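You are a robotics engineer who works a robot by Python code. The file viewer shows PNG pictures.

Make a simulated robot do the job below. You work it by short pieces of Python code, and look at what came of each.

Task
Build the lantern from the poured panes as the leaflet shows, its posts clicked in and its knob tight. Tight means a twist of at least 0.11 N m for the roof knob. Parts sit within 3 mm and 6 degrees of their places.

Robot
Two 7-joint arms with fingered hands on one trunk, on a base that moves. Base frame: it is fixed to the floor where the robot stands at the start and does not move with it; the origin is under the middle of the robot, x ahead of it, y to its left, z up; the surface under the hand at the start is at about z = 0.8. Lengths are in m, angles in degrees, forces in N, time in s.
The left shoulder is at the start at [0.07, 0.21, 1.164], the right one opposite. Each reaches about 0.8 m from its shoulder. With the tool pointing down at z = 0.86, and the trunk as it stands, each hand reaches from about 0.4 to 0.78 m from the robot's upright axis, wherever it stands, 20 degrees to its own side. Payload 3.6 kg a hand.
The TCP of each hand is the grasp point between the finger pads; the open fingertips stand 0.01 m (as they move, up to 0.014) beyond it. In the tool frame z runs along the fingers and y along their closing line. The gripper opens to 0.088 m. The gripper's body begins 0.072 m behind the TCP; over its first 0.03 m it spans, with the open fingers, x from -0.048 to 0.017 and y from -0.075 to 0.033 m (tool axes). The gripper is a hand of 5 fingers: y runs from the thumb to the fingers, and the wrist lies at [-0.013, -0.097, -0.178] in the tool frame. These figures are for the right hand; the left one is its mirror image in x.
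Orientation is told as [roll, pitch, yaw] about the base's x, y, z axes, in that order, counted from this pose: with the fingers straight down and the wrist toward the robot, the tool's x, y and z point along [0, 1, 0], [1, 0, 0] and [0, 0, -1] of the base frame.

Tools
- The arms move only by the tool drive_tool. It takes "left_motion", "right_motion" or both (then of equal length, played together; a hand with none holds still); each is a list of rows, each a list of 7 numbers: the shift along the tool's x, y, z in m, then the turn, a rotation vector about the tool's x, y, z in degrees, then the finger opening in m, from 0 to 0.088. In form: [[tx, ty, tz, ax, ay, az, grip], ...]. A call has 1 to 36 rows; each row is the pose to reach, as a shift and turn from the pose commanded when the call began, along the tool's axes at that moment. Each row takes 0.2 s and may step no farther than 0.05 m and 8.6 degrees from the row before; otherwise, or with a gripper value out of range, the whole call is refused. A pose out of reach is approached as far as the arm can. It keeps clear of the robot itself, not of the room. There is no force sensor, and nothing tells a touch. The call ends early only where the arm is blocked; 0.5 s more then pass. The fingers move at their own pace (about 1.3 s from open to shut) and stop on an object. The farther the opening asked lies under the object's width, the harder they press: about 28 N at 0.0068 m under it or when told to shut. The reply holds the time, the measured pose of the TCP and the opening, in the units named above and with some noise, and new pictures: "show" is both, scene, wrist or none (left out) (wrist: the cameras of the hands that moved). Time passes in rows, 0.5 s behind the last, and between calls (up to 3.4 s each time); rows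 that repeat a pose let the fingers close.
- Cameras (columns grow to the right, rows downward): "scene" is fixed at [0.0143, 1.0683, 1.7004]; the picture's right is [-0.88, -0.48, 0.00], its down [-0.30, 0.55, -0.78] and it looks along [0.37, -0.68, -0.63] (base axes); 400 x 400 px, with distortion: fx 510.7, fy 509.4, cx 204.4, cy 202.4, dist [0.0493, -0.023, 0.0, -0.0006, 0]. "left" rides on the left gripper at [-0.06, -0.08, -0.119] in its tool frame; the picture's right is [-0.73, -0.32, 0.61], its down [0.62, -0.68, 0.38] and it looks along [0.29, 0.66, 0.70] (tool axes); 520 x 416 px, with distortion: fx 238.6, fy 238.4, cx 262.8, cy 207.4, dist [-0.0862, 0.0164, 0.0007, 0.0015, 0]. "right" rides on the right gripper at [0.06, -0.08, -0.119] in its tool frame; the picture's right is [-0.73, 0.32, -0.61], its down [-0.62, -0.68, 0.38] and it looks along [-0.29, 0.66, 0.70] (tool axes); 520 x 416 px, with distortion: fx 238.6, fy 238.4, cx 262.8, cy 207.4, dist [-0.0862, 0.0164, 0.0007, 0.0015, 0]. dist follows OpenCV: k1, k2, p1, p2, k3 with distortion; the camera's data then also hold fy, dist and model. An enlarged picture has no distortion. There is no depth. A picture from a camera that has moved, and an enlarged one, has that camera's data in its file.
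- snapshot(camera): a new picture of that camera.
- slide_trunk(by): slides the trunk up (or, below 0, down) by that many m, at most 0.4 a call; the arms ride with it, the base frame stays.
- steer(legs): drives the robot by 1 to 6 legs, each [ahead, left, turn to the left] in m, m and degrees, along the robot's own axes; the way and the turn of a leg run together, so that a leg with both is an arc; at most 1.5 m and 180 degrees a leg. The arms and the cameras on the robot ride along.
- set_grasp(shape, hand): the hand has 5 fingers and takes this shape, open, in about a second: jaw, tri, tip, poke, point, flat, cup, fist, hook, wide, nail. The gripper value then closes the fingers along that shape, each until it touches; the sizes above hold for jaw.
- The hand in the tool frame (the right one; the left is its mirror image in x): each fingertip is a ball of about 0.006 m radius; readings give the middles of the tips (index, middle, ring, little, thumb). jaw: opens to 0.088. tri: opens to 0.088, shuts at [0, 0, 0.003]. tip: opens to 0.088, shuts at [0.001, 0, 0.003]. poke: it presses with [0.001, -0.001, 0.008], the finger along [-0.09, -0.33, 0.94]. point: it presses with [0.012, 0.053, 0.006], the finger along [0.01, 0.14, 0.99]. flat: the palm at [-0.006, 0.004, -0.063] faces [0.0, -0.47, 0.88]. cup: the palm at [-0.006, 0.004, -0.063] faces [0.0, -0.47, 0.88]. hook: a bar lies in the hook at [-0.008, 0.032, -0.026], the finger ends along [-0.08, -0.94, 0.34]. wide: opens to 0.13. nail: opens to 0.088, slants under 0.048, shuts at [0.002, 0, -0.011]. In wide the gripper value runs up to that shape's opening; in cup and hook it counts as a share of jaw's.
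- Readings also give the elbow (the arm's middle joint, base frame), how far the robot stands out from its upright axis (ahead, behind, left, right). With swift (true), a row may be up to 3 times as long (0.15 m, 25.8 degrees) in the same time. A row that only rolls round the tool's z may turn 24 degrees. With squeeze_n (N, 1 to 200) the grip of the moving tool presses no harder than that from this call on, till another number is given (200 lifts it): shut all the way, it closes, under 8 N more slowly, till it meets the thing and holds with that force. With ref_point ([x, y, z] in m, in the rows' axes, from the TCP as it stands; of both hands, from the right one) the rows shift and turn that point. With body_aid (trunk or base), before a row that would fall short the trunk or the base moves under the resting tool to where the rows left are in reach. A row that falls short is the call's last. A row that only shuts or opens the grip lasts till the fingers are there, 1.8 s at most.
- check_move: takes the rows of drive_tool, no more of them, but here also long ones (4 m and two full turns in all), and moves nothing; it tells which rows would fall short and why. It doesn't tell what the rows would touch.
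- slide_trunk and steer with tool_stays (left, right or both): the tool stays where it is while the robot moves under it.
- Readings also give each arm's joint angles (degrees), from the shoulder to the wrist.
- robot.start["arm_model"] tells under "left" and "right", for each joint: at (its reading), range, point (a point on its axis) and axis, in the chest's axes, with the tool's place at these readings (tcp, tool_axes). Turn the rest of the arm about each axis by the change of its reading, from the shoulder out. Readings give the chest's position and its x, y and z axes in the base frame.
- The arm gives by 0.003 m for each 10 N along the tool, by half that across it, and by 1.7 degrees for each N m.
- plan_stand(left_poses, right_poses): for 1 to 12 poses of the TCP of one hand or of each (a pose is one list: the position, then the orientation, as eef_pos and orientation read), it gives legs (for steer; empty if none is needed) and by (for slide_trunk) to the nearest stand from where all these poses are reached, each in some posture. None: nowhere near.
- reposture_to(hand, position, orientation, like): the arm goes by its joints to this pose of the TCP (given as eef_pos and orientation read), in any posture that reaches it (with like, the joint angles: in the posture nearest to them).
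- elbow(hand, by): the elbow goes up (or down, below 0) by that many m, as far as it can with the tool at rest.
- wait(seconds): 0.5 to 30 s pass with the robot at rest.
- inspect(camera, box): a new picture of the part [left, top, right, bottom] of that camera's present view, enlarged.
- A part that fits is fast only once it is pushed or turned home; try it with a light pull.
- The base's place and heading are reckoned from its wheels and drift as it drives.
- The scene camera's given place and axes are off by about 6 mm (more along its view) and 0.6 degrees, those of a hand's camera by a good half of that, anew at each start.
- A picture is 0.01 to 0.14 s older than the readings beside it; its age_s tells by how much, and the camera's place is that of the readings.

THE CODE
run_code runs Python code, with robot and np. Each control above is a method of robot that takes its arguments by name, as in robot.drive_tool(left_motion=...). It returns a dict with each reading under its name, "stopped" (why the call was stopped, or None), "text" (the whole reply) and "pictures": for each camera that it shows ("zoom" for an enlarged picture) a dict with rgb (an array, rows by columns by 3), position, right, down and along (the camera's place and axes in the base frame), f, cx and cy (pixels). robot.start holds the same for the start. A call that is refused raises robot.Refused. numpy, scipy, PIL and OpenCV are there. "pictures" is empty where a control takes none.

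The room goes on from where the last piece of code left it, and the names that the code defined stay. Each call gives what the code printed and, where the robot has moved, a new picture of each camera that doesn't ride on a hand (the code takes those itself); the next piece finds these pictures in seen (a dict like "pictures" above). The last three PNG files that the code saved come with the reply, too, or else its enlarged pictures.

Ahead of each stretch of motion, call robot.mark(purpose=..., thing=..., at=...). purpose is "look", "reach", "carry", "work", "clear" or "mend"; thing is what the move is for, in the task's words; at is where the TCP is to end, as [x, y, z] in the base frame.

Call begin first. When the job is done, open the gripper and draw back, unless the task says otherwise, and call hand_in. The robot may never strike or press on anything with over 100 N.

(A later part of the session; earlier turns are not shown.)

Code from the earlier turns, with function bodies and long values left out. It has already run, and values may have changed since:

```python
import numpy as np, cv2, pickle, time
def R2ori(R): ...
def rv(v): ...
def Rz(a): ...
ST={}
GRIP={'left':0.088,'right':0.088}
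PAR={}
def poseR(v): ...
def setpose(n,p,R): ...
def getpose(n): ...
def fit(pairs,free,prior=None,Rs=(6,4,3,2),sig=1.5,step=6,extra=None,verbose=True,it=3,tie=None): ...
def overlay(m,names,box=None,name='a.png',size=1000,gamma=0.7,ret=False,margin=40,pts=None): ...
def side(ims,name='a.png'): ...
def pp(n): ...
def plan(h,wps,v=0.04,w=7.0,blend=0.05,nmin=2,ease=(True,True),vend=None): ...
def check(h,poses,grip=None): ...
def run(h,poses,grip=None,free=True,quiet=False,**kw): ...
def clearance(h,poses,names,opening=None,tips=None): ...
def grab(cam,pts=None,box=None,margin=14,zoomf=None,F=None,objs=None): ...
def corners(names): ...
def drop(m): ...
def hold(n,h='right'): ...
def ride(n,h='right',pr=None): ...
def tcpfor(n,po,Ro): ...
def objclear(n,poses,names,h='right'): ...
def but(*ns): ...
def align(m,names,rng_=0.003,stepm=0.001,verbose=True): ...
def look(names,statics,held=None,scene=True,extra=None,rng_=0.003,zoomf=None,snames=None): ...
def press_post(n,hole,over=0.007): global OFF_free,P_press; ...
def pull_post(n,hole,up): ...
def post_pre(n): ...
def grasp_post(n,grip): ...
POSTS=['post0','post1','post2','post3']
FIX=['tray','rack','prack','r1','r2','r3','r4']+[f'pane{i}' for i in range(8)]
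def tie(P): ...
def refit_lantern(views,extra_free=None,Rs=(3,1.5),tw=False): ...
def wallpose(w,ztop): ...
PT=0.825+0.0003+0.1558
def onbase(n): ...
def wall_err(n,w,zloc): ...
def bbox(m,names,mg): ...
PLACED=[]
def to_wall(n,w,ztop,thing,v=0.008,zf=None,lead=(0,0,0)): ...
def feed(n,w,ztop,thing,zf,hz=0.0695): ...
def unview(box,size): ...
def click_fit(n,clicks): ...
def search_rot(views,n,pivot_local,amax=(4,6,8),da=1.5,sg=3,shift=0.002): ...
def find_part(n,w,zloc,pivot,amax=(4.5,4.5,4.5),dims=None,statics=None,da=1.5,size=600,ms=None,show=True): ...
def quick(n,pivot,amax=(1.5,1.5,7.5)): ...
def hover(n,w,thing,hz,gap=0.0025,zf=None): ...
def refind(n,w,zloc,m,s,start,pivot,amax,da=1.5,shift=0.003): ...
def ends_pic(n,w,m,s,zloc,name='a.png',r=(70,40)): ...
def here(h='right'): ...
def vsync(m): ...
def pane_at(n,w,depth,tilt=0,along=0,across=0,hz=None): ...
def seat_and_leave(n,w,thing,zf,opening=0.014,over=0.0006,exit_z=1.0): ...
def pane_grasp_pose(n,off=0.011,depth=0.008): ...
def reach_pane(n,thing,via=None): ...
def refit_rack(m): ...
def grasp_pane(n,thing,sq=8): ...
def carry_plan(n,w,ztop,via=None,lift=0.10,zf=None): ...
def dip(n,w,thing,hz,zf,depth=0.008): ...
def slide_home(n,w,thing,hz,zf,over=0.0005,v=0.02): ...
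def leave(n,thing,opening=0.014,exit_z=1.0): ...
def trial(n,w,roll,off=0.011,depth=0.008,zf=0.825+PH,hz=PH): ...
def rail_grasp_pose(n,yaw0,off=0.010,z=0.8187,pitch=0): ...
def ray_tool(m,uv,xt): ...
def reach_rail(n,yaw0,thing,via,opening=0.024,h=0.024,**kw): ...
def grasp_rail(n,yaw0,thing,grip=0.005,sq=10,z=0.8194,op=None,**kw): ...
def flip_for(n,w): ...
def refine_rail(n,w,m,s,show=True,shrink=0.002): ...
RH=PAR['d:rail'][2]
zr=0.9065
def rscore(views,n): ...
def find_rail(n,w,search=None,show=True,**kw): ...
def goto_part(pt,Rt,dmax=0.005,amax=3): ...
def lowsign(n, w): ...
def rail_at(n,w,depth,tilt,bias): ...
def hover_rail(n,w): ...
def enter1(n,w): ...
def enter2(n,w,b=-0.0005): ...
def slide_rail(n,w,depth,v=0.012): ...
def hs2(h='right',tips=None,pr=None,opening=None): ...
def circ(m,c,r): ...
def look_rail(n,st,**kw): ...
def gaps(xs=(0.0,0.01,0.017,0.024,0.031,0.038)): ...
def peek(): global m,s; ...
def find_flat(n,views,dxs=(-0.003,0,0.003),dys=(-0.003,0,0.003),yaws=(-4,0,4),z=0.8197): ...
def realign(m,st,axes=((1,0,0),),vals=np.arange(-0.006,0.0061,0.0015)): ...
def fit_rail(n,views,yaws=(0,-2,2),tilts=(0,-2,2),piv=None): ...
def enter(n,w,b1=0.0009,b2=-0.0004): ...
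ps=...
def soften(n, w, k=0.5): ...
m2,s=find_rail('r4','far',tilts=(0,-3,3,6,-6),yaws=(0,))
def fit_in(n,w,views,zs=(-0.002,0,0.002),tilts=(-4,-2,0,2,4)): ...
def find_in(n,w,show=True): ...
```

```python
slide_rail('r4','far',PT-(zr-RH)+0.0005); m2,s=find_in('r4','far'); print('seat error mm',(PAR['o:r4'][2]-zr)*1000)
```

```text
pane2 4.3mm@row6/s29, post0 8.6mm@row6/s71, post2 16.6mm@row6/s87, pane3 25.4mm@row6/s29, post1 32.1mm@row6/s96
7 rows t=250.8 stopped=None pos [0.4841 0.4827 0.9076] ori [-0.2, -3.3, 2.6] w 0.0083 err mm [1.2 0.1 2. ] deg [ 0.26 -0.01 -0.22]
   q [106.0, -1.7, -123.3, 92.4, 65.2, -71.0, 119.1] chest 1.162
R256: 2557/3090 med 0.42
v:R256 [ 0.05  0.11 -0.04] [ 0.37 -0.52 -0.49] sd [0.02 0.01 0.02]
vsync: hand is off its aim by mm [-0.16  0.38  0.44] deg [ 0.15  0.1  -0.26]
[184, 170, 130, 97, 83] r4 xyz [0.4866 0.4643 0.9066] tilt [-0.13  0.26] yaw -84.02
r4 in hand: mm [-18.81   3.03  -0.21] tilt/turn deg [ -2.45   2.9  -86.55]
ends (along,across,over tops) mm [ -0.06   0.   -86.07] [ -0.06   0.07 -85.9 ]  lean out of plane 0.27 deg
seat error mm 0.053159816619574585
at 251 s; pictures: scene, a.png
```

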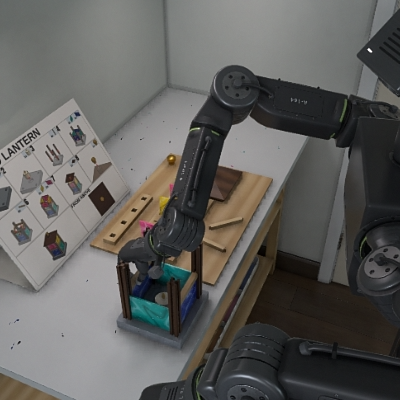

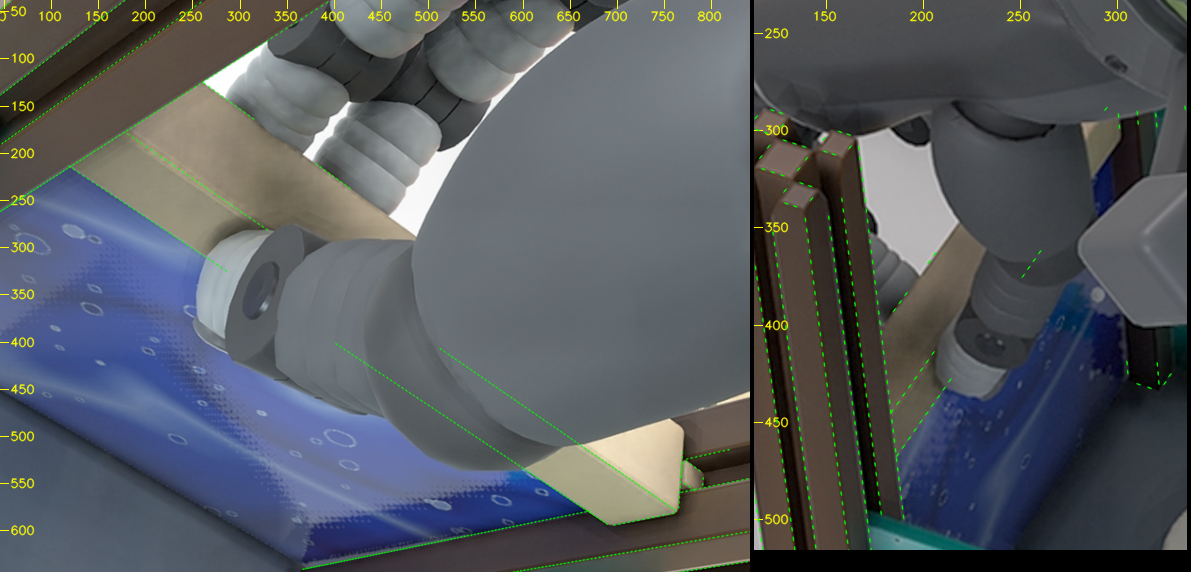

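```python
leave('r4','rail',opening=0.02)
p0=here()[0]
via=[(np.array([0.465,0.35,1.012]),None,0.05)]
m,s=reach_rail('r1',86,'rail',via)
```

```text
9 rows t=253.8 stopped=None pos [0.4841 0.4826 0.999 ] ori [-0.2, -3.3, 2.6] w 0.0201 err mm [ 1.4 -0.4 -1. ] deg [ 0.11 -0.11  0.03]
   q [117.2, 0.8, -118.6, 94.6, 75.9, -72.9, 112.0] chest 1.166
post2 15.1mm@row3/s42, r1 15.7mm@row17/s42, tray 23.9mm@row17/s42, post0 27.4mm@row0/s29, r2 42.9mm@row17/s16
18 rows t=257.7 stopped=None pos [0.4352 0.2259 0.8421] ori [0.0, -0.2, 86.1] w 0.0234 err mm [-0.5 -0.1 -0.6] deg [ 0.2  -0.01  0.23]
   q [94.2, 64.7, -124.6, 120.7, 86.7, -26.5, -17.9] chest 1.165
[[0.0076, 0.018, 0.0024], [-0.0082, 0.0179, 0.0034], [-0.021, -0.0055, -0.047], [-0.0306, -0.0081, -0.0513], [0.0001, -0.0189, 0.0021]]
R259: 822/1031 med 0.40
v:R259 [ 0.11 -0.05 -0.  ] [ 1.08 -0.29  0.36] sd [0.07 0.04 0.08]
vsync: hand is off its aim by mm [ 1.51  0.9  -2.05] deg [ 0.37 -0.17  0.31]
R259: 138/214 med 0.38  S260: 78/93 med 0.31
r1 xyz [0.4456 0.2256 0.8197] tilt [0. 0.] yaw -4.17
at 258 s; pictures: scene, a.png
```

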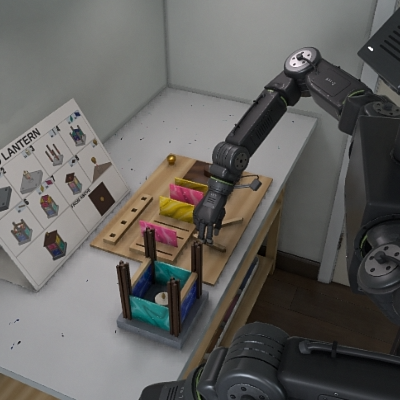

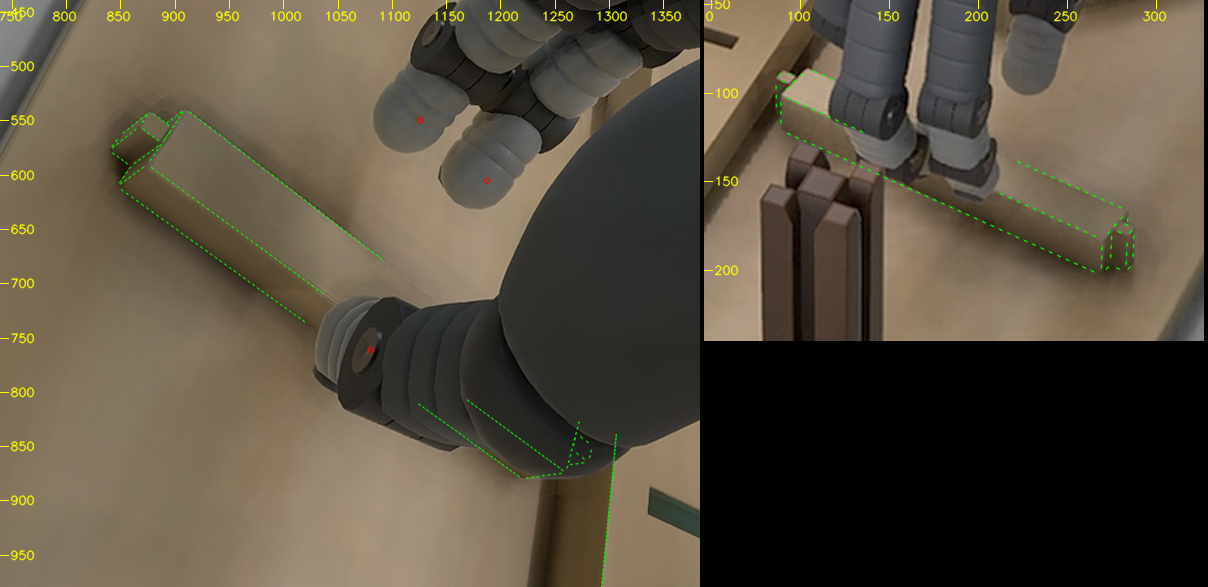

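```python
def grasp_rail(n,yaw0,thing,grip=0.005,sq=10,z=0.8192,**kw):
    g,Rg=rail_grasp_pose(n,yaw0,z=z,**kw); robot.mark(purpose='reach',thing=thing,at=[float(v) for v in g])
    ps=plan('right',[(g+[0,0,0.014],Rg,0.004),(g,Rg)],v=0.012)
    run('right',ps+[ps[-1]],[GRIP['right']]*len(ps)+[grip],free=False,squeeze_n=sq); print(ST['right_fingertips'])
    FIX.remove(n)
    X=corners([n]); X=np.r_[X+[0.08,0.08,0],X-[0.08,0.08,0],X+[0.08,-0.08,0],X-[0.08,-0.08,0]]
    m=grab('right',X); s=grab('scene',corners([n])); align(m,FIX+['base']+POSTS+PLACED,0.003); vsync(m)
    m2=grab('right',corners([n]),zoomf=6,margin=14); PAR['v:'+m2['id']]=PAR['v:'+m['id']].copy()
    for v in(m2,s): v['caps']=[(c,r-0.002) for c,r in v['caps']]
    fit_rail(n,[m2,s],yaws=(0,-2,2,4,6),tilts=(0,)); print(pp(n)); hold(n)
    side([overlay(m2,[n],size=700,ret=True,box=bbox(m2,[n],60)),overlay(s,[n],size=500,ret=True)]); drop(m); drop(m2); drop(s); return m2,s
m,s=grasp_rail('r1',86,'rail',off=0.009)
flip_for('r1','left')
ps,pt=carry_plan('r1','left',PT+0.012+RH,via=[(np.array([0.43,0.33,1.025]),None,0.06)],lift=0.08,zf=zr); print(np.round([p for p,_ in ps],3))
```

```text
7 rows t=260.8 stopped=None pos [0.4375 0.2255 0.82  ] ori [0.4, 0.2, 85.7] w 0.0089 err mm [ 0.9 -0.3  0.8] deg [-0.17  0.41 -0.13]
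   q [91.1, 63.1, -125.0, 118.5, 84.7, -24.1, -16.9] chest 1.165
[[0.0083, 0.01, 0.0035], [-0.0068, 0.0082, 0.0032], [-0.0209, -0.0062, -0.0504], [-0.0298, -0.006, -0.0562], [-0.0003, -0.0105, 0.0025]]
R261: 1290/1704 med 0.44
v:R261 [-0.08  0.1  -0.09] [ 0.37 -0.03 -0.34] sd [0.06 0.04 0.07]
vsync: hand is off its aim by mm [0.09 0.89 0.24] deg [-0.2   0.42 -0.19]
scores [282, 282, 277, 276, 262, 247]
R263: 287/504 med 0.36  S262: 91/115 med 0.35
r1 xyz [0.4456 0.2257 0.8203] tilt [-1.14  0.68] yaw -2.64
r1 in hand: mm [-8.92 -0.34 -0.97] tilt/turn deg [ -0.58   0.9  -88.28]
15 [-0.1901 -0.954  94.2294] every row is in reach
hand: tray 7.8mm@row0/s29, post1 29.8mm@row14/s29, rack 38.1mm@row0/s60, post3 41.6mm@row8/s29, pane4 42.4mm@row0/s91
down: pane3 3.5mm@row5/s42, post0 6.7mm@row5/s88, post1 18.0mm@row5/s70, r3 31.8mm@row5/s29, pane5 33.3mm@row5/s29
part: post1 12.1mm@row12, post0 12.1mm@row12, post3 30.4mm@row7, post2 30.7mm@row7, pane4 36.7mm@row0
[[0.437 0.227 0.826]
 [0.437 0.227 0.844]
 [0.437 0.227 0.873]
 [0.436 0.238 0.909]
 [0.435 0.26  0.94 ]
 [0.433 0.284 0.97 ]
 [0.431 0.311 0.997]
 [0.429 0.344 1.016]
 [0.426 0.382 1.022]
 [0.424 0.42  1.02 ]
 [0.421 0.456 1.019]
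 [0.419 0.484 1.017]
 [0.418 0.504 1.016]
 [0.417 0.513 1.008]
 [0.417 0.513 1.004]]
at 261 s; pictures: scene, a.png
```

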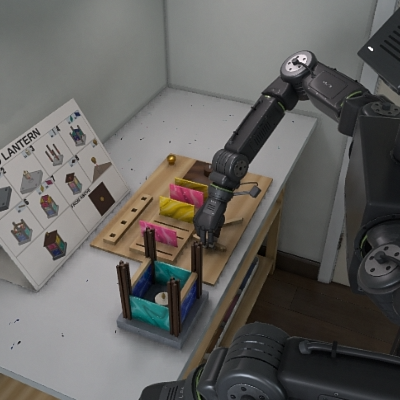

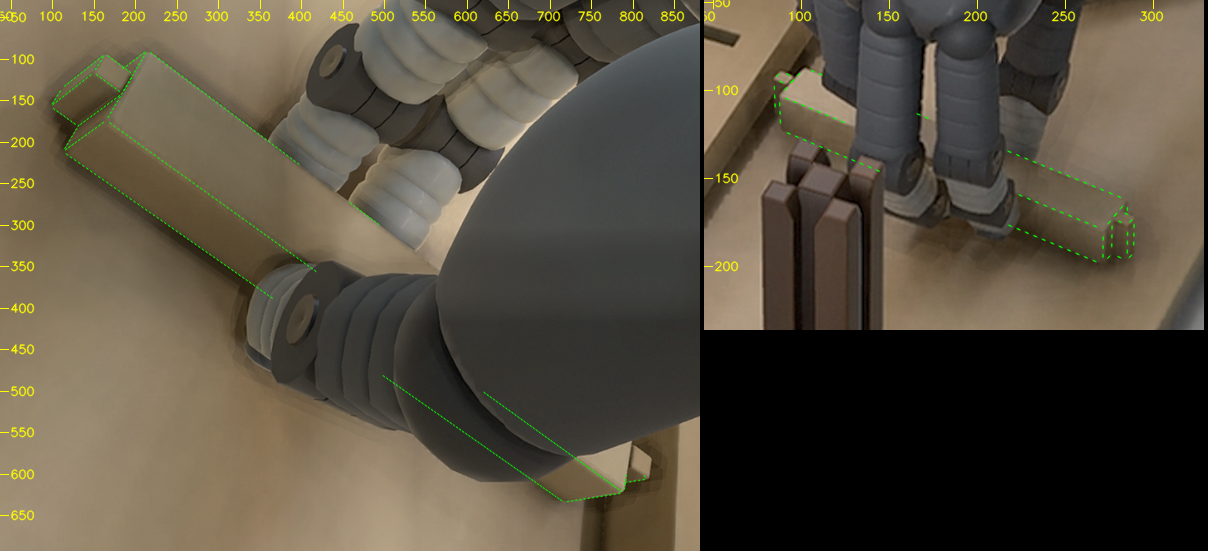

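```python
def carry_rail(n,w,via,lift=0.08):
    p0,Rh=here(); pt,Rt=tcpfor(n,*wallpose(w,PT)); sg=float(np.sign(wallpose(w,PT)[1][:,0]@Rt[:,0]))
    pt,Rt=pane_at(n,w,-0.012,tilt=sg*3.5,along=-sg*0.001,hz=RH)
    ps=plan('right',[(p0+[0,0,lift],Rh,0.04)]+via+[(pt+[0,0,0.012],Rt,0.012),(pt,Rt)])
    c=check('right',ps); assert c.startswith('every'),c
    print(np.round(R2ori(Rt),1),clearance('right',ps,but(n)),'|',objclear(n,ps[2:],but()))
    robot.mark(purpose='carry',thing='rail',at=[float(pt[0]),float(pt[1]),float(zr)])
    run('right',ps,free=False); ride(n); print(ST['right_fingertips'])
print(getpose('r1')[1][:,0]@wallpose('left',PT)[1][:,0])
carry_rail('r1','left',[(np.array([0.43,0.33,1.025]),None,0.06)])
m2,s=find_rail('r1','left',search=(4.5,4.5,4.5))
```

```text
0.9887171243271897
[-3.7 -1.1 94.3] tray 7.8mm@row0/s29, post1 29.6mm@row14/s29, rack 38.1mm@row0/s60, post3 41.4mm@row8/s29, pane4 42.4mm@row0/s91 | post1 9.5mm@row12, post0 15.0mm@row12, post3 28.6mm@row7, post2 32.8mm@row7, pane4 36.7mm@row0
15 rows t=264.3 stopped=None pos [0.4173 0.5121 1.0054] ori [-3.9, -0.8, 94.3] w 0.0094 err mm [-0.2 -0.9  2.4] deg [-0.24 -0.23  0.01]
   q [105.8, 16.7, -105.6, 98.1, 97.2, -39.7, 4.0] chest 1.165
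[[0.0083, 0.01, 0.0035], [-0.0084, 0.0088, 0.0033], [-0.0207, -0.0039, -0.0548], [-0.0315, -0.0047, -0.0601], [-0.0003, -0.0105, 0.0025]]
R264: 1934/2453 med 0.42
v:R264 [-0.02 -0.04  0.02] [ 0.77 -0.74 -1.21] sd [0.02 0.02 0.04]
vsync: hand is off its aim by mm [ 0.95 -0.72  1.52] deg [-0.23 -0.34 -0.01]
search (array([0., 0., 0.]), np.float64(-3.0), np.float64(0.0), np.float64(-1.5))
scores [387, 387, 386, 386, 385, 385]
R266: 347/542 med 0.33  S265: 124/145 med 0.42
r1 xyz [0.4276 0.513  1.0065] tilt [-1.42 -4.24] yaw 5.03
r1 in hand: mm [-9.23  0.08 -1.31] tilt/turn deg [ -2.07   1.92 -89.12]
ends (along,across,over tops) mm [ 2.4  -0.04 10.44] [ 2.14 -1.5  17.47]  lean out of plane 1.86 deg
at 264 s; pictures: scene, a.png
```

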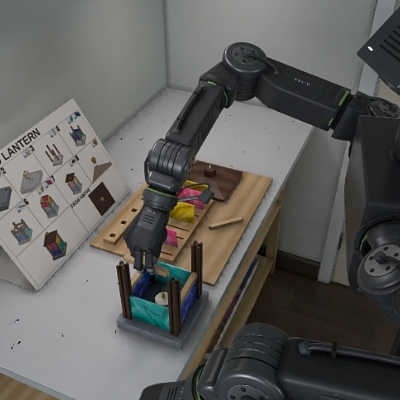

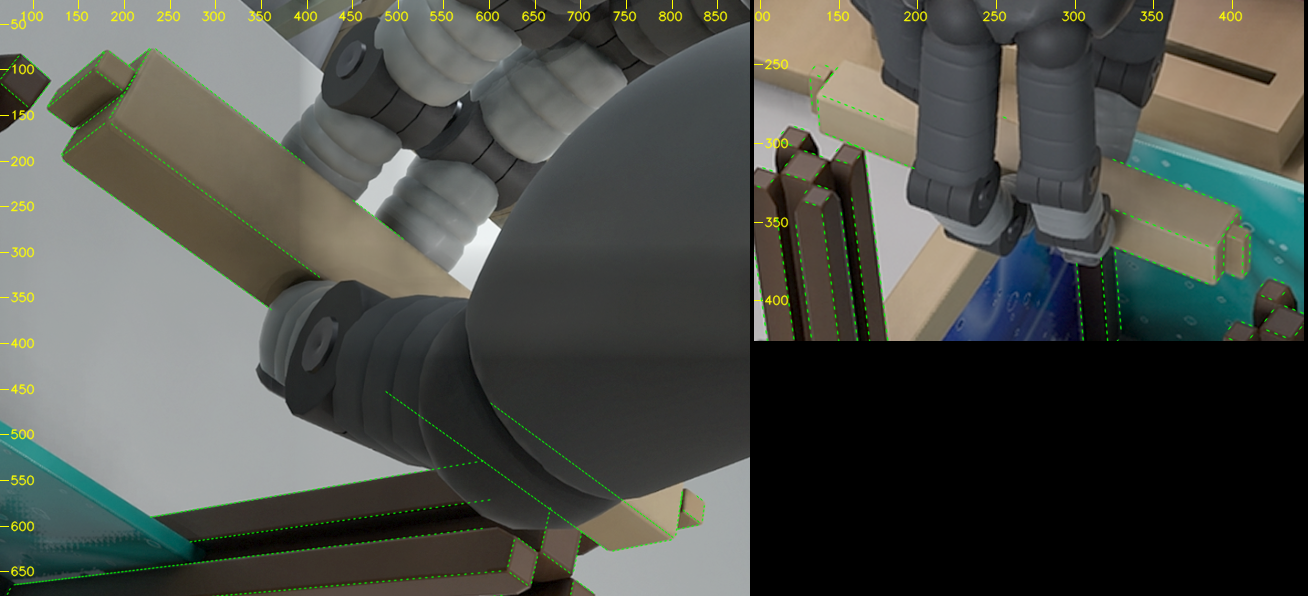

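```python
hover_rail('r1','left'); m2,s=find_rail('r1','left')
```

```text
2 rows t=265.1 stopped=None pos [0.415  0.5119 0.996 ] ori [-3.2, -2.8, 95.3] w 0.0094 err mm [-2.3 -0.5  0.1] deg [0.19 0.21 0.07]
   q [103.9, 17.7, -105.5, 98.8, 96.3, -37.4, 2.9] chest 1.165
R267: 1729/2346 med 0.46
v:R267 [-0.01 -0.03 -0.09] [ 0.72 -1.26 -0.46] sd [0.02 0.03 0.04]
vsync: hand is off its aim by mm [-0.51  0.37 -0.32] deg [ 0.23 -0.06  0.01]
scores [384, 384, 383, 382, 382, 382]
R269: 337/529 med 0.36  S268: 128/157 med 0.50
r1 xyz [0.4259 0.5135 0.9975] tilt [ 0.42 -3.47] yaw 5.94
r1 in hand: mm [-9.22 -0.05 -1.39] tilt/turn deg [ -2.13   2.11 -89.13]
ends (along,across,over tops) mm [0.6  0.3  1.96] [0.42 0.29 7.96]  lean out of plane -0.06 deg
at 265 s; pictures: scene, a.png
```

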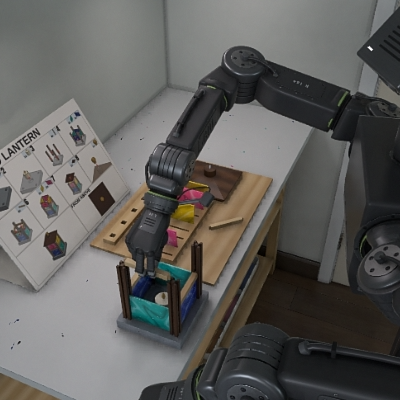

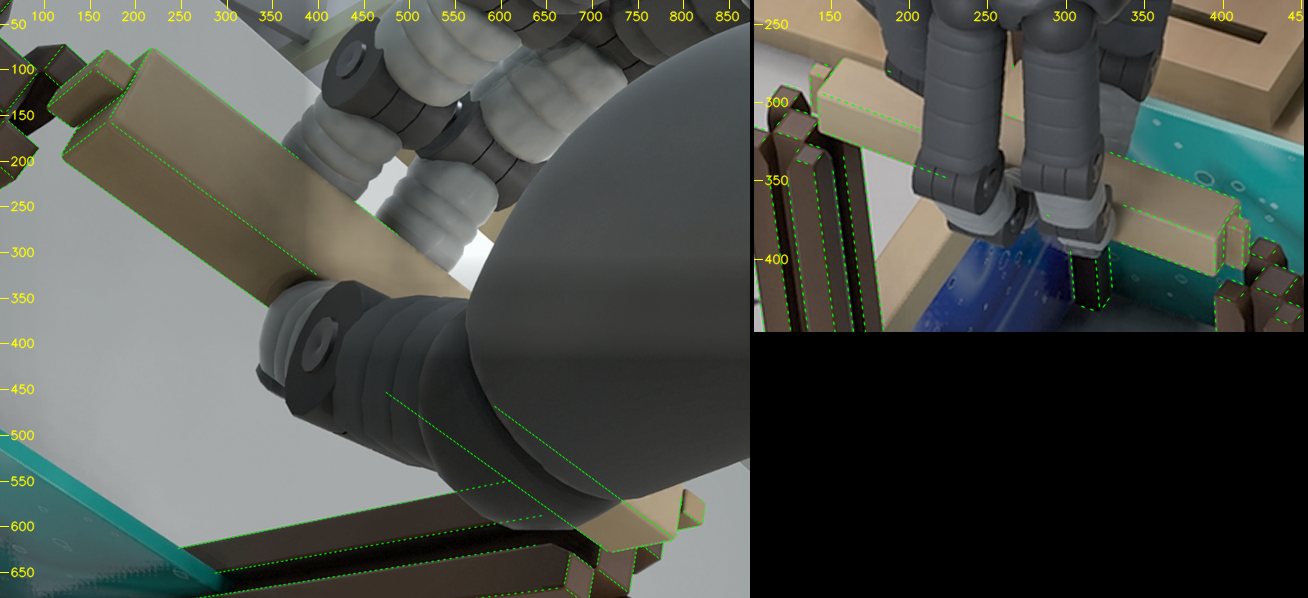

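```python
enter('r1','left'); m2,s=find_rail('r1','left',search=(3,6,3))
```

```text
7 rows t=266.9 stopped=None pos [0.4165 0.5102 0.9843] ori [0.3, -2.5, 95.1] w 0.0094 err mm [-0.4 -2.3  1.1] deg [-0.23  0.25  0.02]
   q [100.8, 17.9, -104.4, 96.7, 99.8, -38.4, -0.7] chest 1.165
R270: 1498/2055 med 0.50
v:R270 [ 0.05  0.02 -0.02] [ 1.64 -0.73 -0.99] sd [0.02 0.02 0.04]
vsync: hand is off its aim by mm [-0.3  -0.85 -0.13] deg [-0.13  0.1   0.03]
search (array([0., 0., 0.]), np.float64(1.5), np.float64(0.0), np.float64(0.0))
scores [340, 338, 338, 335, 333, 333]
R272: 289/492 med 0.35  S271: 113/149 med 0.37
r1 xyz [0.4259 0.5126 0.9841] tilt [-0.36  0.5 ] yaw 5.88
r1 in hand: mm [-9.35  0.12 -1.12] tilt/turn deg [ -1.96   2.58 -89.24]
ends (along,across,over tops) mm [-0.35 -0.63 -7.95] [-0.35 -0.75 -8.86]  lean out of plane 0.31 deg
at 267 s; pictures: scene, a.png
```

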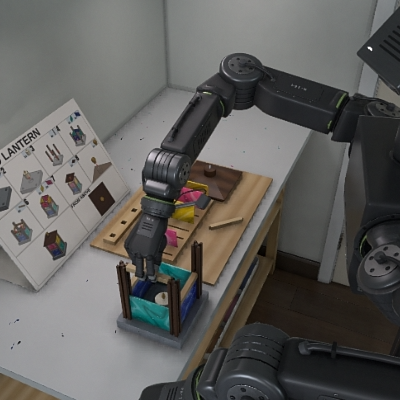

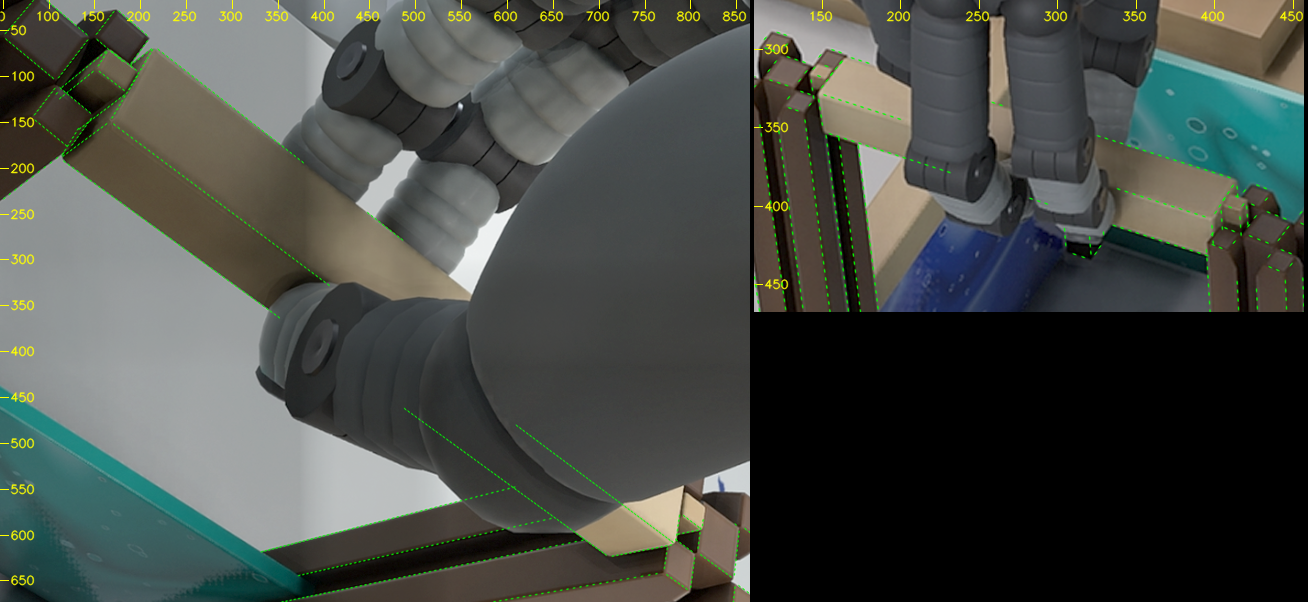

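```python
slide_rail('r1','left',PT-(zr-RH)+0.0005,v=0.014); m2,s=find_in('r1','left'); print('seat error mm',(PAR['o:r1'][2]-zr)*1000)
```

```text
pane3 3.4mm@row9/s42, post0 7.4mm@row9/s88, post1 17.3mm@row9/s70, r3 31.0mm@row7/s29, post3 31.6mm@row9/s99
10 rows t=269.1 stopped=None pos [0.4157 0.5115 0.9064] ori [-0.2, -2.7, 95.1] w 0.0093 err mm [-1.1 -0.8  1.6] deg [-0.21  0.16 -0.11]
   q [94.0, 15.6, -110.8, 94.3, 91.5, -30.3, 1.2] chest 1.167
R273: 1757/2200 med 0.42
v:R273 [ 0.09  0.01 -0.06] [ 1.25  0.84 -0.01] sd [0.01 0.03 0.03]
vsync: hand is off its aim by mm [-0.23  0.8   0.46] deg [-0.1   0.03 -0.08]
[257, 239, 236, 140, 139] r1 xyz [0.4258 0.5134 0.9064] tilt [ 0.21 -0.16] yaw 6.17
r1 in hand: mm [-9.2  -0.52 -1.05] tilt/turn deg [ -1.89   2.19 -88.93]
ends (along,across,over tops) mm [ -0.26   0.02 -86.34] [ -0.26   0.4  -86.03]  lean out of plane -0.20 deg
seat error mm -0.14529679399089002
at 269 s; pictures: scene, a.png
```

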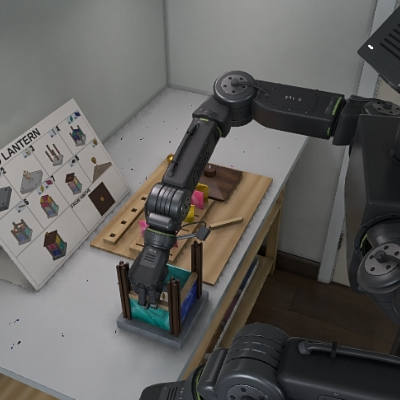

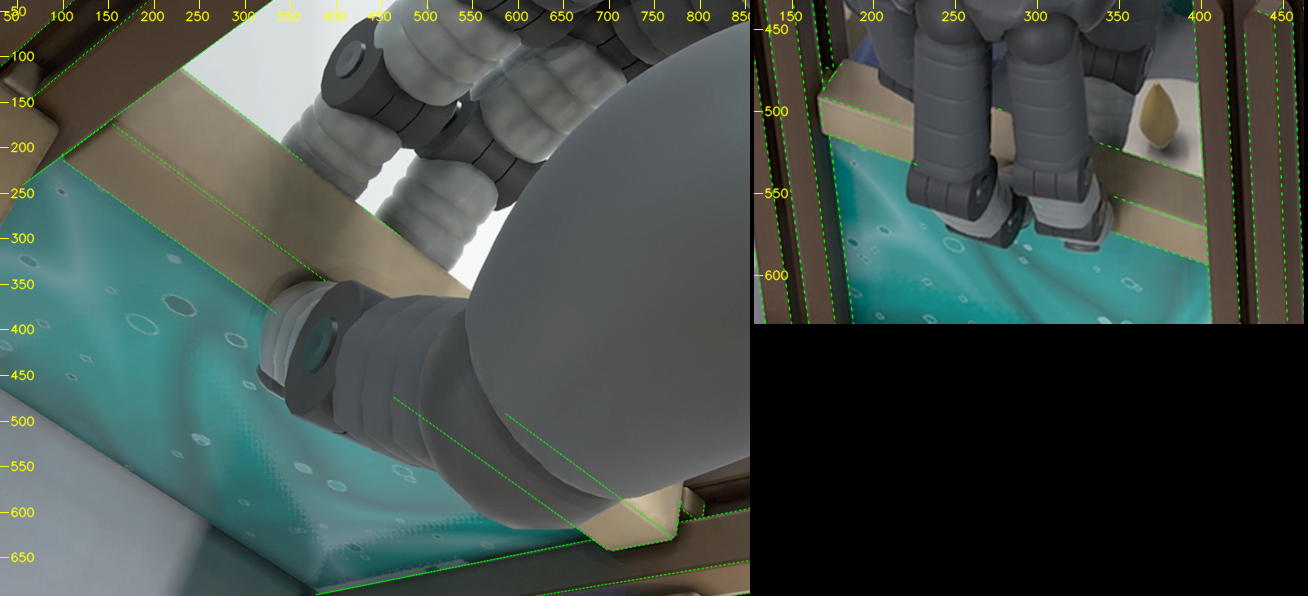

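```python
leave('r1','rail',opening=0.02)
via=[(np.array([0.432,0.34,1.012]),None,0.05)]
m,s=reach_rail('r2',141,'rail',via)
```

```text
9 rows t=272.2 stopped=None pos [0.4172 0.5106 1.001 ] ori [-0.2, -2.7, 95.1] w 0.0209 err mm [ 0.6 -2.5  1. ] deg [-0.12  0.13 -0.03]
   q [102.6, 18.1, -103.3, 96.8, 101.4, -39.7, -1.0] chest 1.162
r2 16.4mm@row15/s29, tray 24.8mm@row15/s29, post1 28.7mm@row0/s29, post3 30.5mm@row4/s29, post0 45.6mm@row0/s42
16 rows t=276.2 stopped=None pos [0.4367 0.1279 0.8408] ori [-0.2, -0.3, 141.1] w 0.0258 err mm [ 0.7 -1.  -1.9] deg [ 0.34  0.11 -0.11]
   q [78.7, 68.6, -102.9, 103.5, 119.7, -70.1, -100.3] chest 1.167
[[0.007, 0.0182, 0.0038], [-0.009, 0.0177, 0.003], [-0.0215, -0.0065, -0.0469], [-0.031, -0.0071, -0.0518], [-0.0003, -0.0187, 0.0018]]
R276: 367/522 med 0.24
v:R276 [ 0.04 -0.12  0.09] [-0.1   2.29 -1.14] sd [0.04 0.08 0.08]
vsync: hand is off its aim by mm [ 0.15  1.86 -2.33] deg [ 0.46 -0.15 -0.02]
R276: 123/204 med 0.49  S277: 84/98 med 0.42
r2 xyz [0.442  0.137  0.8195] tilt [0. 0.] yaw 51.14
at 276 s; pictures: scene, a.png
```

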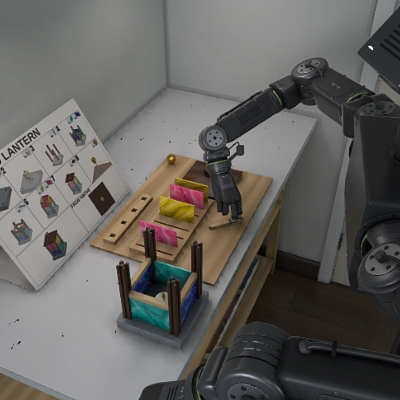

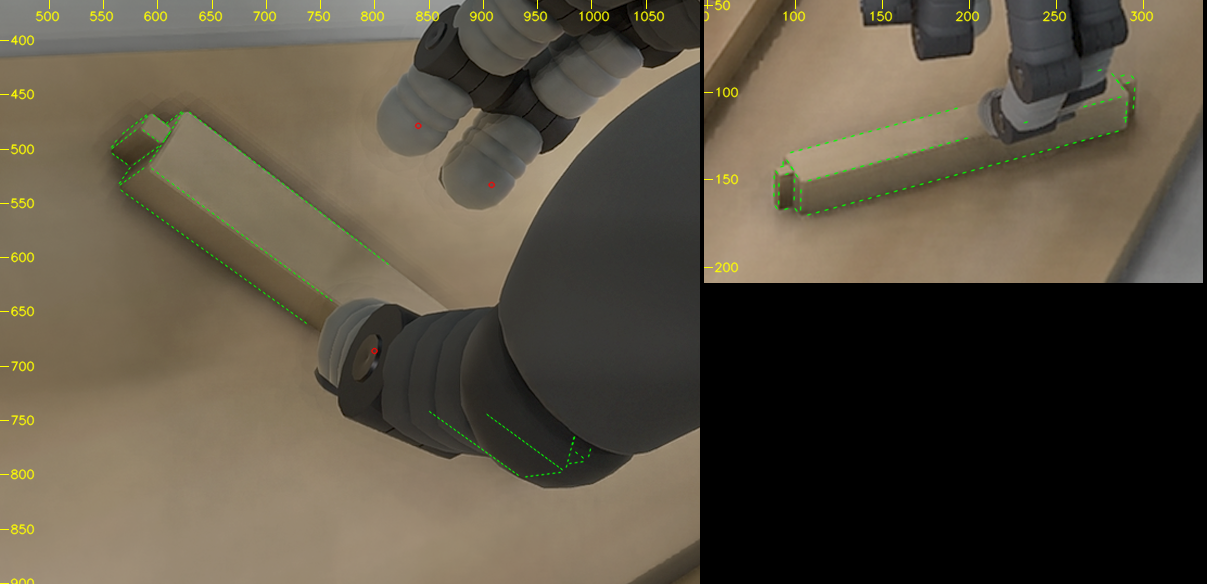

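```python
m,s=grasp_rail('r2',141,'rail',off=0.0095)
flip_for('r2','right'); print(getpose('r2')[1][:,0]@wallpose('right',PT)[1][:,0])
ps,pt=carry_plan('r2','right',PT+0.012+RH,via=[(np.array([0.432,0.30,1.02]),None,0.06)],lift=0.08,zf=zr); print(np.round([p for p,_ in ps],3))
```

```text
7 rows t=278.9 stopped=None pos [0.435  0.1279 0.8211] ori [0.4, 0.1, 141.1] w 0.0111 err mm [-1.4 -1.5  1.9] deg [-0.37  0.17 -0.04]
   q [76.2, 66.9, -103.4, 101.3, 118.8, -68.5, -101.4] chest 1.167
[[0.0073, 0.0107, 0.0026], [-0.0072, 0.0114, 0.0041], [-0.0197, -0.006, -0.0516], [-0.0302, -0.0057, -0.0556], [-0.0002, -0.0093, 0.0019]]
R278: 222/262 med 0.22
v:R278 [-0.02 -0.07  0.05] [-0.69  0.33  2.14] sd [0.15 0.22 0.38]
vsync: hand is off its aim by mm [-1.32 -0.48  3.27] deg [-0.38  0.26  0.01]
scores [162, 161, 159, 156, 154, 153]
R280: 164/490 med 0.58  S279: 79/126 med 0.79
r2 xyz [0.44   0.1372 0.8206] tilt [ 1.69 -1.78] yaw 50.57
r2 in hand: mm [-9.56  1.34  1.81] tilt/turn deg [ -2.48  -2.06 -90.56]
0.7110645193535604
14 [ 2.889  -0.2813 96.5208] every row is in reach
hand: tray 10.2mm@row0/s42, post3 33.1mm@row13/s29, pane6 43.7mm@row0/s93, post2 47.7mm@row13/s42, pane7 48.4mm@row0/s96
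down: post2 3.9mm@row5/s88, pane0 5.9mm@row5/s42, post3 22.1mm@row5/s29, r3 25.1mm@row5/s29, pane5 30.4mm@row5/s29
part: post3 12.1mm@row11, post2 12.1mm@row11, pane4 41.2mm@row0, rack 52.8mm@row0, tray 53.3mm@row0
[[0.435 0.129 0.829]
 [0.435 0.129 0.847]
 [0.435 0.13  0.877]
 [0.435 0.146 0.911]
 [0.434 0.176 0.935]
 [0.434 0.208 0.957]
 [0.433 0.24  0.979]
 [0.432 0.272 1.   ]
 [0.432 0.306 1.014]
 [0.43  0.342 1.019]
 [0.429 0.371 1.019]
 [0.429 0.392 1.019]
 [0.428 0.401 1.012]
 [0.428 0.401 1.007]]
at 279 s; pictures: scene, a.png
```

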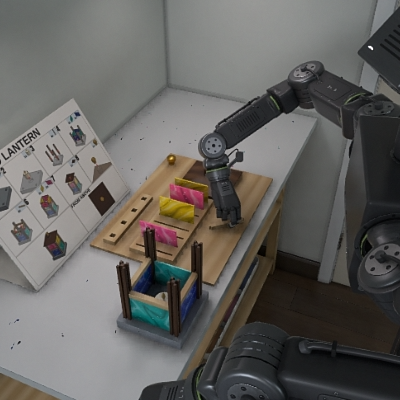

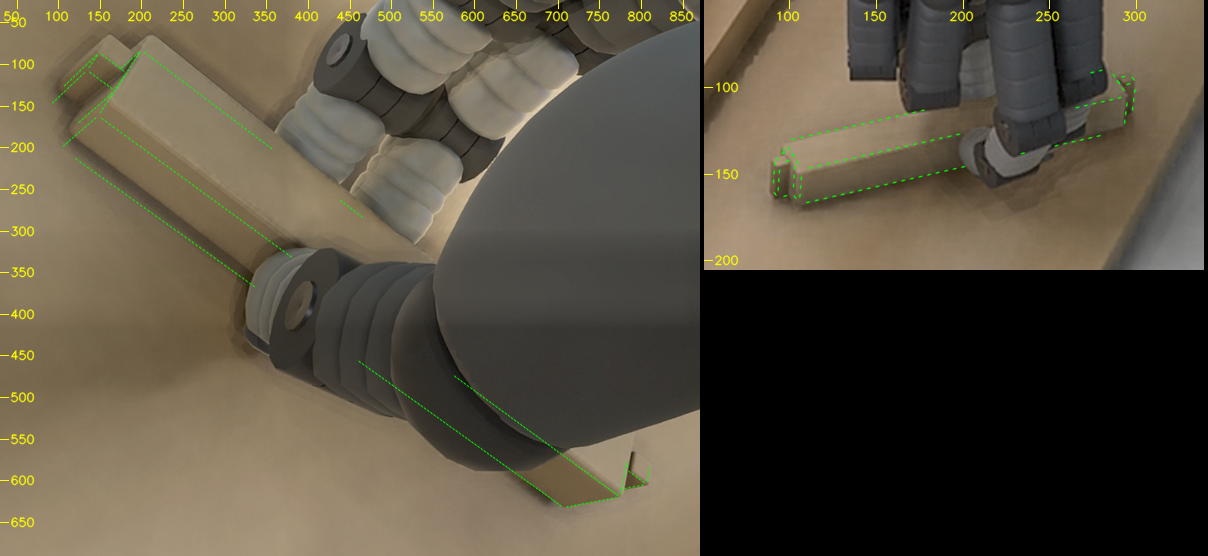

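```python
n='r2'; m2=m
setpose(n,np.array([0.4415,0.1372,0.8197]),Rz(53)); find_flat(n,[s],dxs=(-0.001,0.001),dys=(-0.001,0.001),yaws=(-2,0,2,4))
k='v:'+m2['id']; res=[]
for d in [(a,b,c) for a in(-0.002,0,0.002) for b in(-0.001,0.001,0.003) for c in(-0.002,0)]:
    PAR[k]=np.r_[0,0,0,d]; fit([(m2,n),(s,n)],{k:range(6),'o:'+n:[0,1,5]},{k:(np.zeros(6),[0.002]*3+[0.003]*3)},Rs=(9,6,3,2),verbose=False,it=2); res.append((rscore([m2,s],n),PAR[k].copy(),PAR['o:'+n].copy()))
res.sort(key=lambda a:-a[0]); _,PAR[k],PAR['o:'+n]=res[0]; print([int(a[0]) for a in res[:5]],np.round(PAR[k]*1000,1),pp(n)); vsync(m2); hold(n)
side([overlay(m2,[n],size=700,ret=True,box=bbox(m2,[n],60)),overlay(s,[n],size=500,ret=True)]); drop(m2); drop(s)
```

```text
[94, 93, 93, 92, 91, 86] r2 xyz [0.4411 0.1367 0.8197] tilt [0. 0.] yaw 49.39
[321, 298, 254, 243, 206] [-0.7  1.3 -0.6  0.7  0.8 -1.9] r2 xyz [0.4413 0.1365 0.8197] tilt [0. 0.] yaw 50.20
vsync: hand is off its aim by mm [ 1.36  0.52 -4.04] deg [-0.02  0.14 -0.08]
r2 in hand: mm [-8.52  0.67 -1.36] tilt/turn deg [ -0.49  -0.4  -90.86]
at 279 s; pictures: a.png
```

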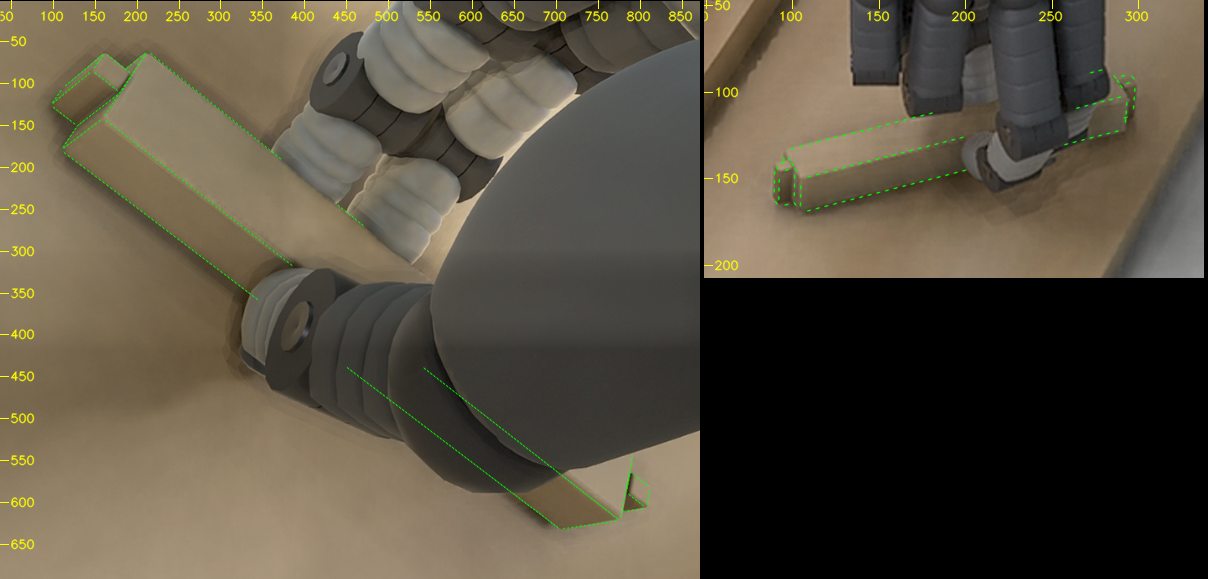

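```python
carry_rail('r2','right',[(np.array([0.432,0.30,1.02]),None,0.06)])
m2,s=find_rail('r2','right',search=(4.5,4.5,4.5))
```

```text
[-2.9 -0.  96.8] tray 6.2mm@row0/s42, post3 31.1mm@row13/s29, pane6 39.3mm@row0/s93, pane7 44.0mm@row0/s96, post2 44.7mm@row13/s42 | post3 9.5mm@row11, post2 15.0mm@row11, pane4 40.4mm@row0, rack 50.1mm@row0, tray 54.8mm@row0
14 rows t=282.2 stopped=None pos [0.4291 0.401  1.0065] ori [-3.0, 0.1, 96.9] w 0.0112 err mm [-0.4 -1.2  3.8] deg [-0.1  -0.08  0.08]
   q [103.2, 37.6, -101.5, 112.6, 99.4, -45.9, -6.8] chest 1.164
[[0.0073, 0.0107, 0.0026], [-0.0072, 0.0114, 0.0041], [-0.0215, -0.0038, -0.0551], [-0.0317, -0.0049, -0.0595], [-0.0002, -0.0093, 0.0019]]
R281: 1572/1839 med 0.44
v:R281 [-0.14  0.06 -0.01] [ 0.68 -0.7  -1.17] sd [0.03 0.04 0.06]
vsync: hand is off its aim by mm [ 0.55 -0.59  2.87] deg [-0.17 -0.22  0.17]
search (array([ 0.001,  0.   , -0.001]), np.float64(-3.0), np.float64(0.0), np.float64(0.0))
scores [368, 367, 367, 365, 361, 361]
R283: 330/530 med 0.38  S282: 141/159 med 0.53
r2 xyz [0.439  0.4038 1.0065] tilt [-1.72 -3.62] yaw 6.49
r2 in hand: mm [-9.22  1.11 -0.39] tilt/turn deg [ -1.75   1.34 -90.43]
ends (along,across,over tops) mm [ 2.29 -1.1  11.06] [ 2.11 -0.06 16.89]  lean out of plane 2.09 deg
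at 282 s; pictures: scene, a.png
```

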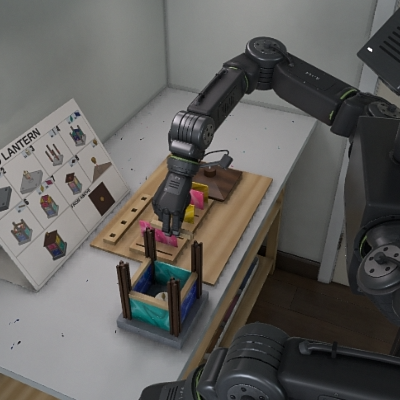

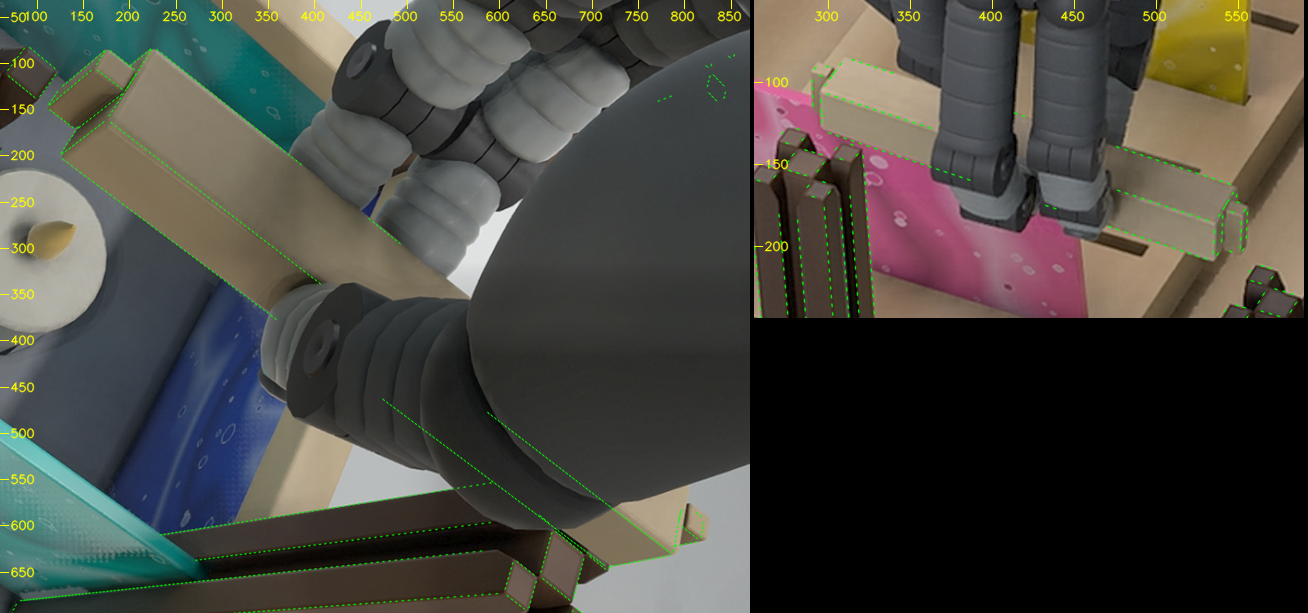

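```python
hover_rail('r2','right'); m2,s=find_rail('r2','right')
e=wall_err('r2','right',-RH)
if all(abs(x[0]-1)<1.3 and abs(x[1])<1.3 for x in e) and min(x[2] for x in e)>0.5:
    enter('r2','right'); m2,s=find_rail('r2','right',search=(3,6,3))
```

```text
2 rows t=283.8 stopped=None pos [0.4289 0.3987 0.9973] ori [-3.1, -2.2, 96.6] w 0.0112 err mm [ 0.1 -3.   0.5] deg [0.25 0.18 0.1 ]
   q [101.4, 39.0, -101.9, 113.9, 97.0, -42.9, -6.2] chest 1.164
R284: 1643/1939 med 0.42
v:R284 [-0.09  0.05 -0.05] [ 0.1  -0.37  0.18] sd [0.03 0.04 0.05]
vsync: hand is off its aim by mm [ 0.9  -0.65 -0.98] deg [0.05 0.01 0.08]
scores [352, 351, 351, 351, 351, 349]
R286: 296/488 med 0.39  S285: 137/168 med 0.42
r2 xyz [0.4387 0.4032 0.9967] tilt [ 0.25 -3.58] yaw 5.98
r2 in hand: mm [-9.23  1.13 -0.35] tilt/turn deg [ -1.95   1.41 -90.47]
ends (along,across,over tops) mm [ 1.95 -0.76  1.11] [ 1.76 -0.7   7.25]  lean out of plane 0.12 deg
ends (along,across,over tops) mm [ 1.95 -0.76  1.11] [ 1.76 -0.7   7.25]  lean out of plane 0.12 deg
7 rows t=285.7 stopped=None pos [0.427  0.4    0.9849] ori [0.0, -2.2, 96.4] w 0.0112 err mm [-1.4 -1.7  0.7] deg [ 0.1  -0.33 -0.04]
   q [99.1, 38.9, -101.5, 112.3, 99.7, -42.9, -8.5] chest 1.164
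R287: 1615/1925 med 0.47
v:R287 [-0.09  0.1  -0.  ] [ 0.88 -0.07 -0.52] sd [0.02 0.04 0.06]
vsync: hand is off its aim by mm [-0.67 -0.82  0.1 ] deg [ 0.14 -0.42 -0.05]
search (array([0., 0., 0.]), np.float64(3.0), np.float64(0.0), np.float64(0.0))
scores [332, 330, 328, 326, 325, 310]
R289: 279/499 med 0.28  S288: 127/148 med 0.60
r2 xyz [0.4374 0.4034 0.9849] tilt [-0.78 -0.69] yaw 6.09
r2 in hand: mm [-9.9   1.43 -0.5 ] tilt/turn deg [ -2.83   2.02 -90.27]
ends (along,across,over tops) mm [ 0.04 -0.75 -8.17] [ 0.03 -0.5  -7.14]  lean out of plane 0.85 deg
at 286 s; pictures: scene, a.png
```

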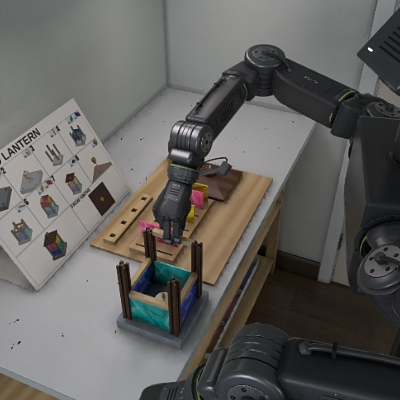

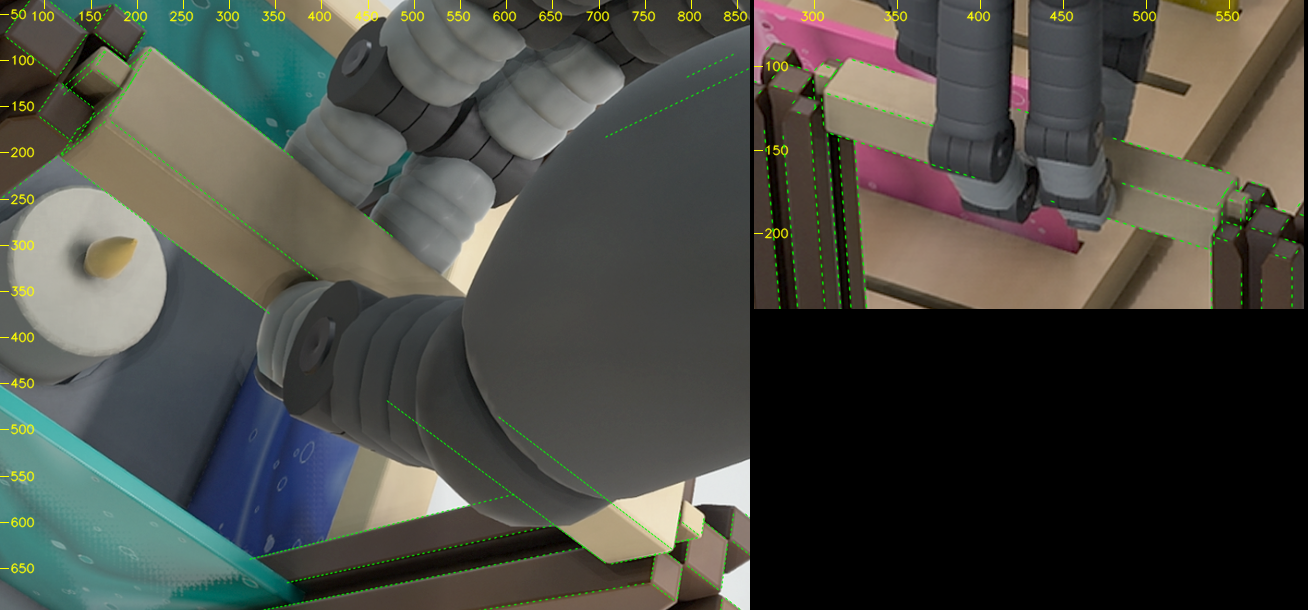

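```python
slide_rail('r2','right',PT-(zr-RH)+0.0005,v=0.014); m2,s=find_in('r2','right'); print('seat error mm',(PAR['o:r2'][2]-zr)*1000)
```

```text
pane0 4.3mm@row9/s42, post2 6.9mm@row9/s88, post3 18.3mm@row9/s70, r3 24.7mm@row9/s28, pane5 29.2mm@row9/s29
10 rows t=287.9 stopped=None pos [0.4263 0.4008 0.9069] ori [0.9, -3.1, 96.3] w 0.0109 err mm [-1.5 -0.5  1.4] deg [-0.03  0.39  0.09]
   q [89.9, 37.6, -106.0, 109.4, 92.1, -35.2, -10.0] chest 1.166
R290: 1775/2156 med 0.45
v:R290 [-0.01  0.01  0.08] [ 1.19 -0.98 -0.22] sd [0.01 0.02 0.02]
vsync: hand is off its aim by mm [-0.13  0.53  0.62] deg [-0.08  0.36  0.18]
[254, 247, 172, 170, 141] r2 xyz [0.4374 0.404  0.9062] tilt [0.14 0.13] yaw 6.07
r2 in hand: mm [-9.89  0.99 -0.15] tilt/turn deg [ -2.89   1.67 -90.32]
ends (along,across,over tops) mm [ -0.11   0.07 -86.26] [ -0.11   0.28 -86.45]  lean out of plane -0.15 deg
seat error mm -0.3202533463668722
at 288 s; pictures: scene, a.png
```

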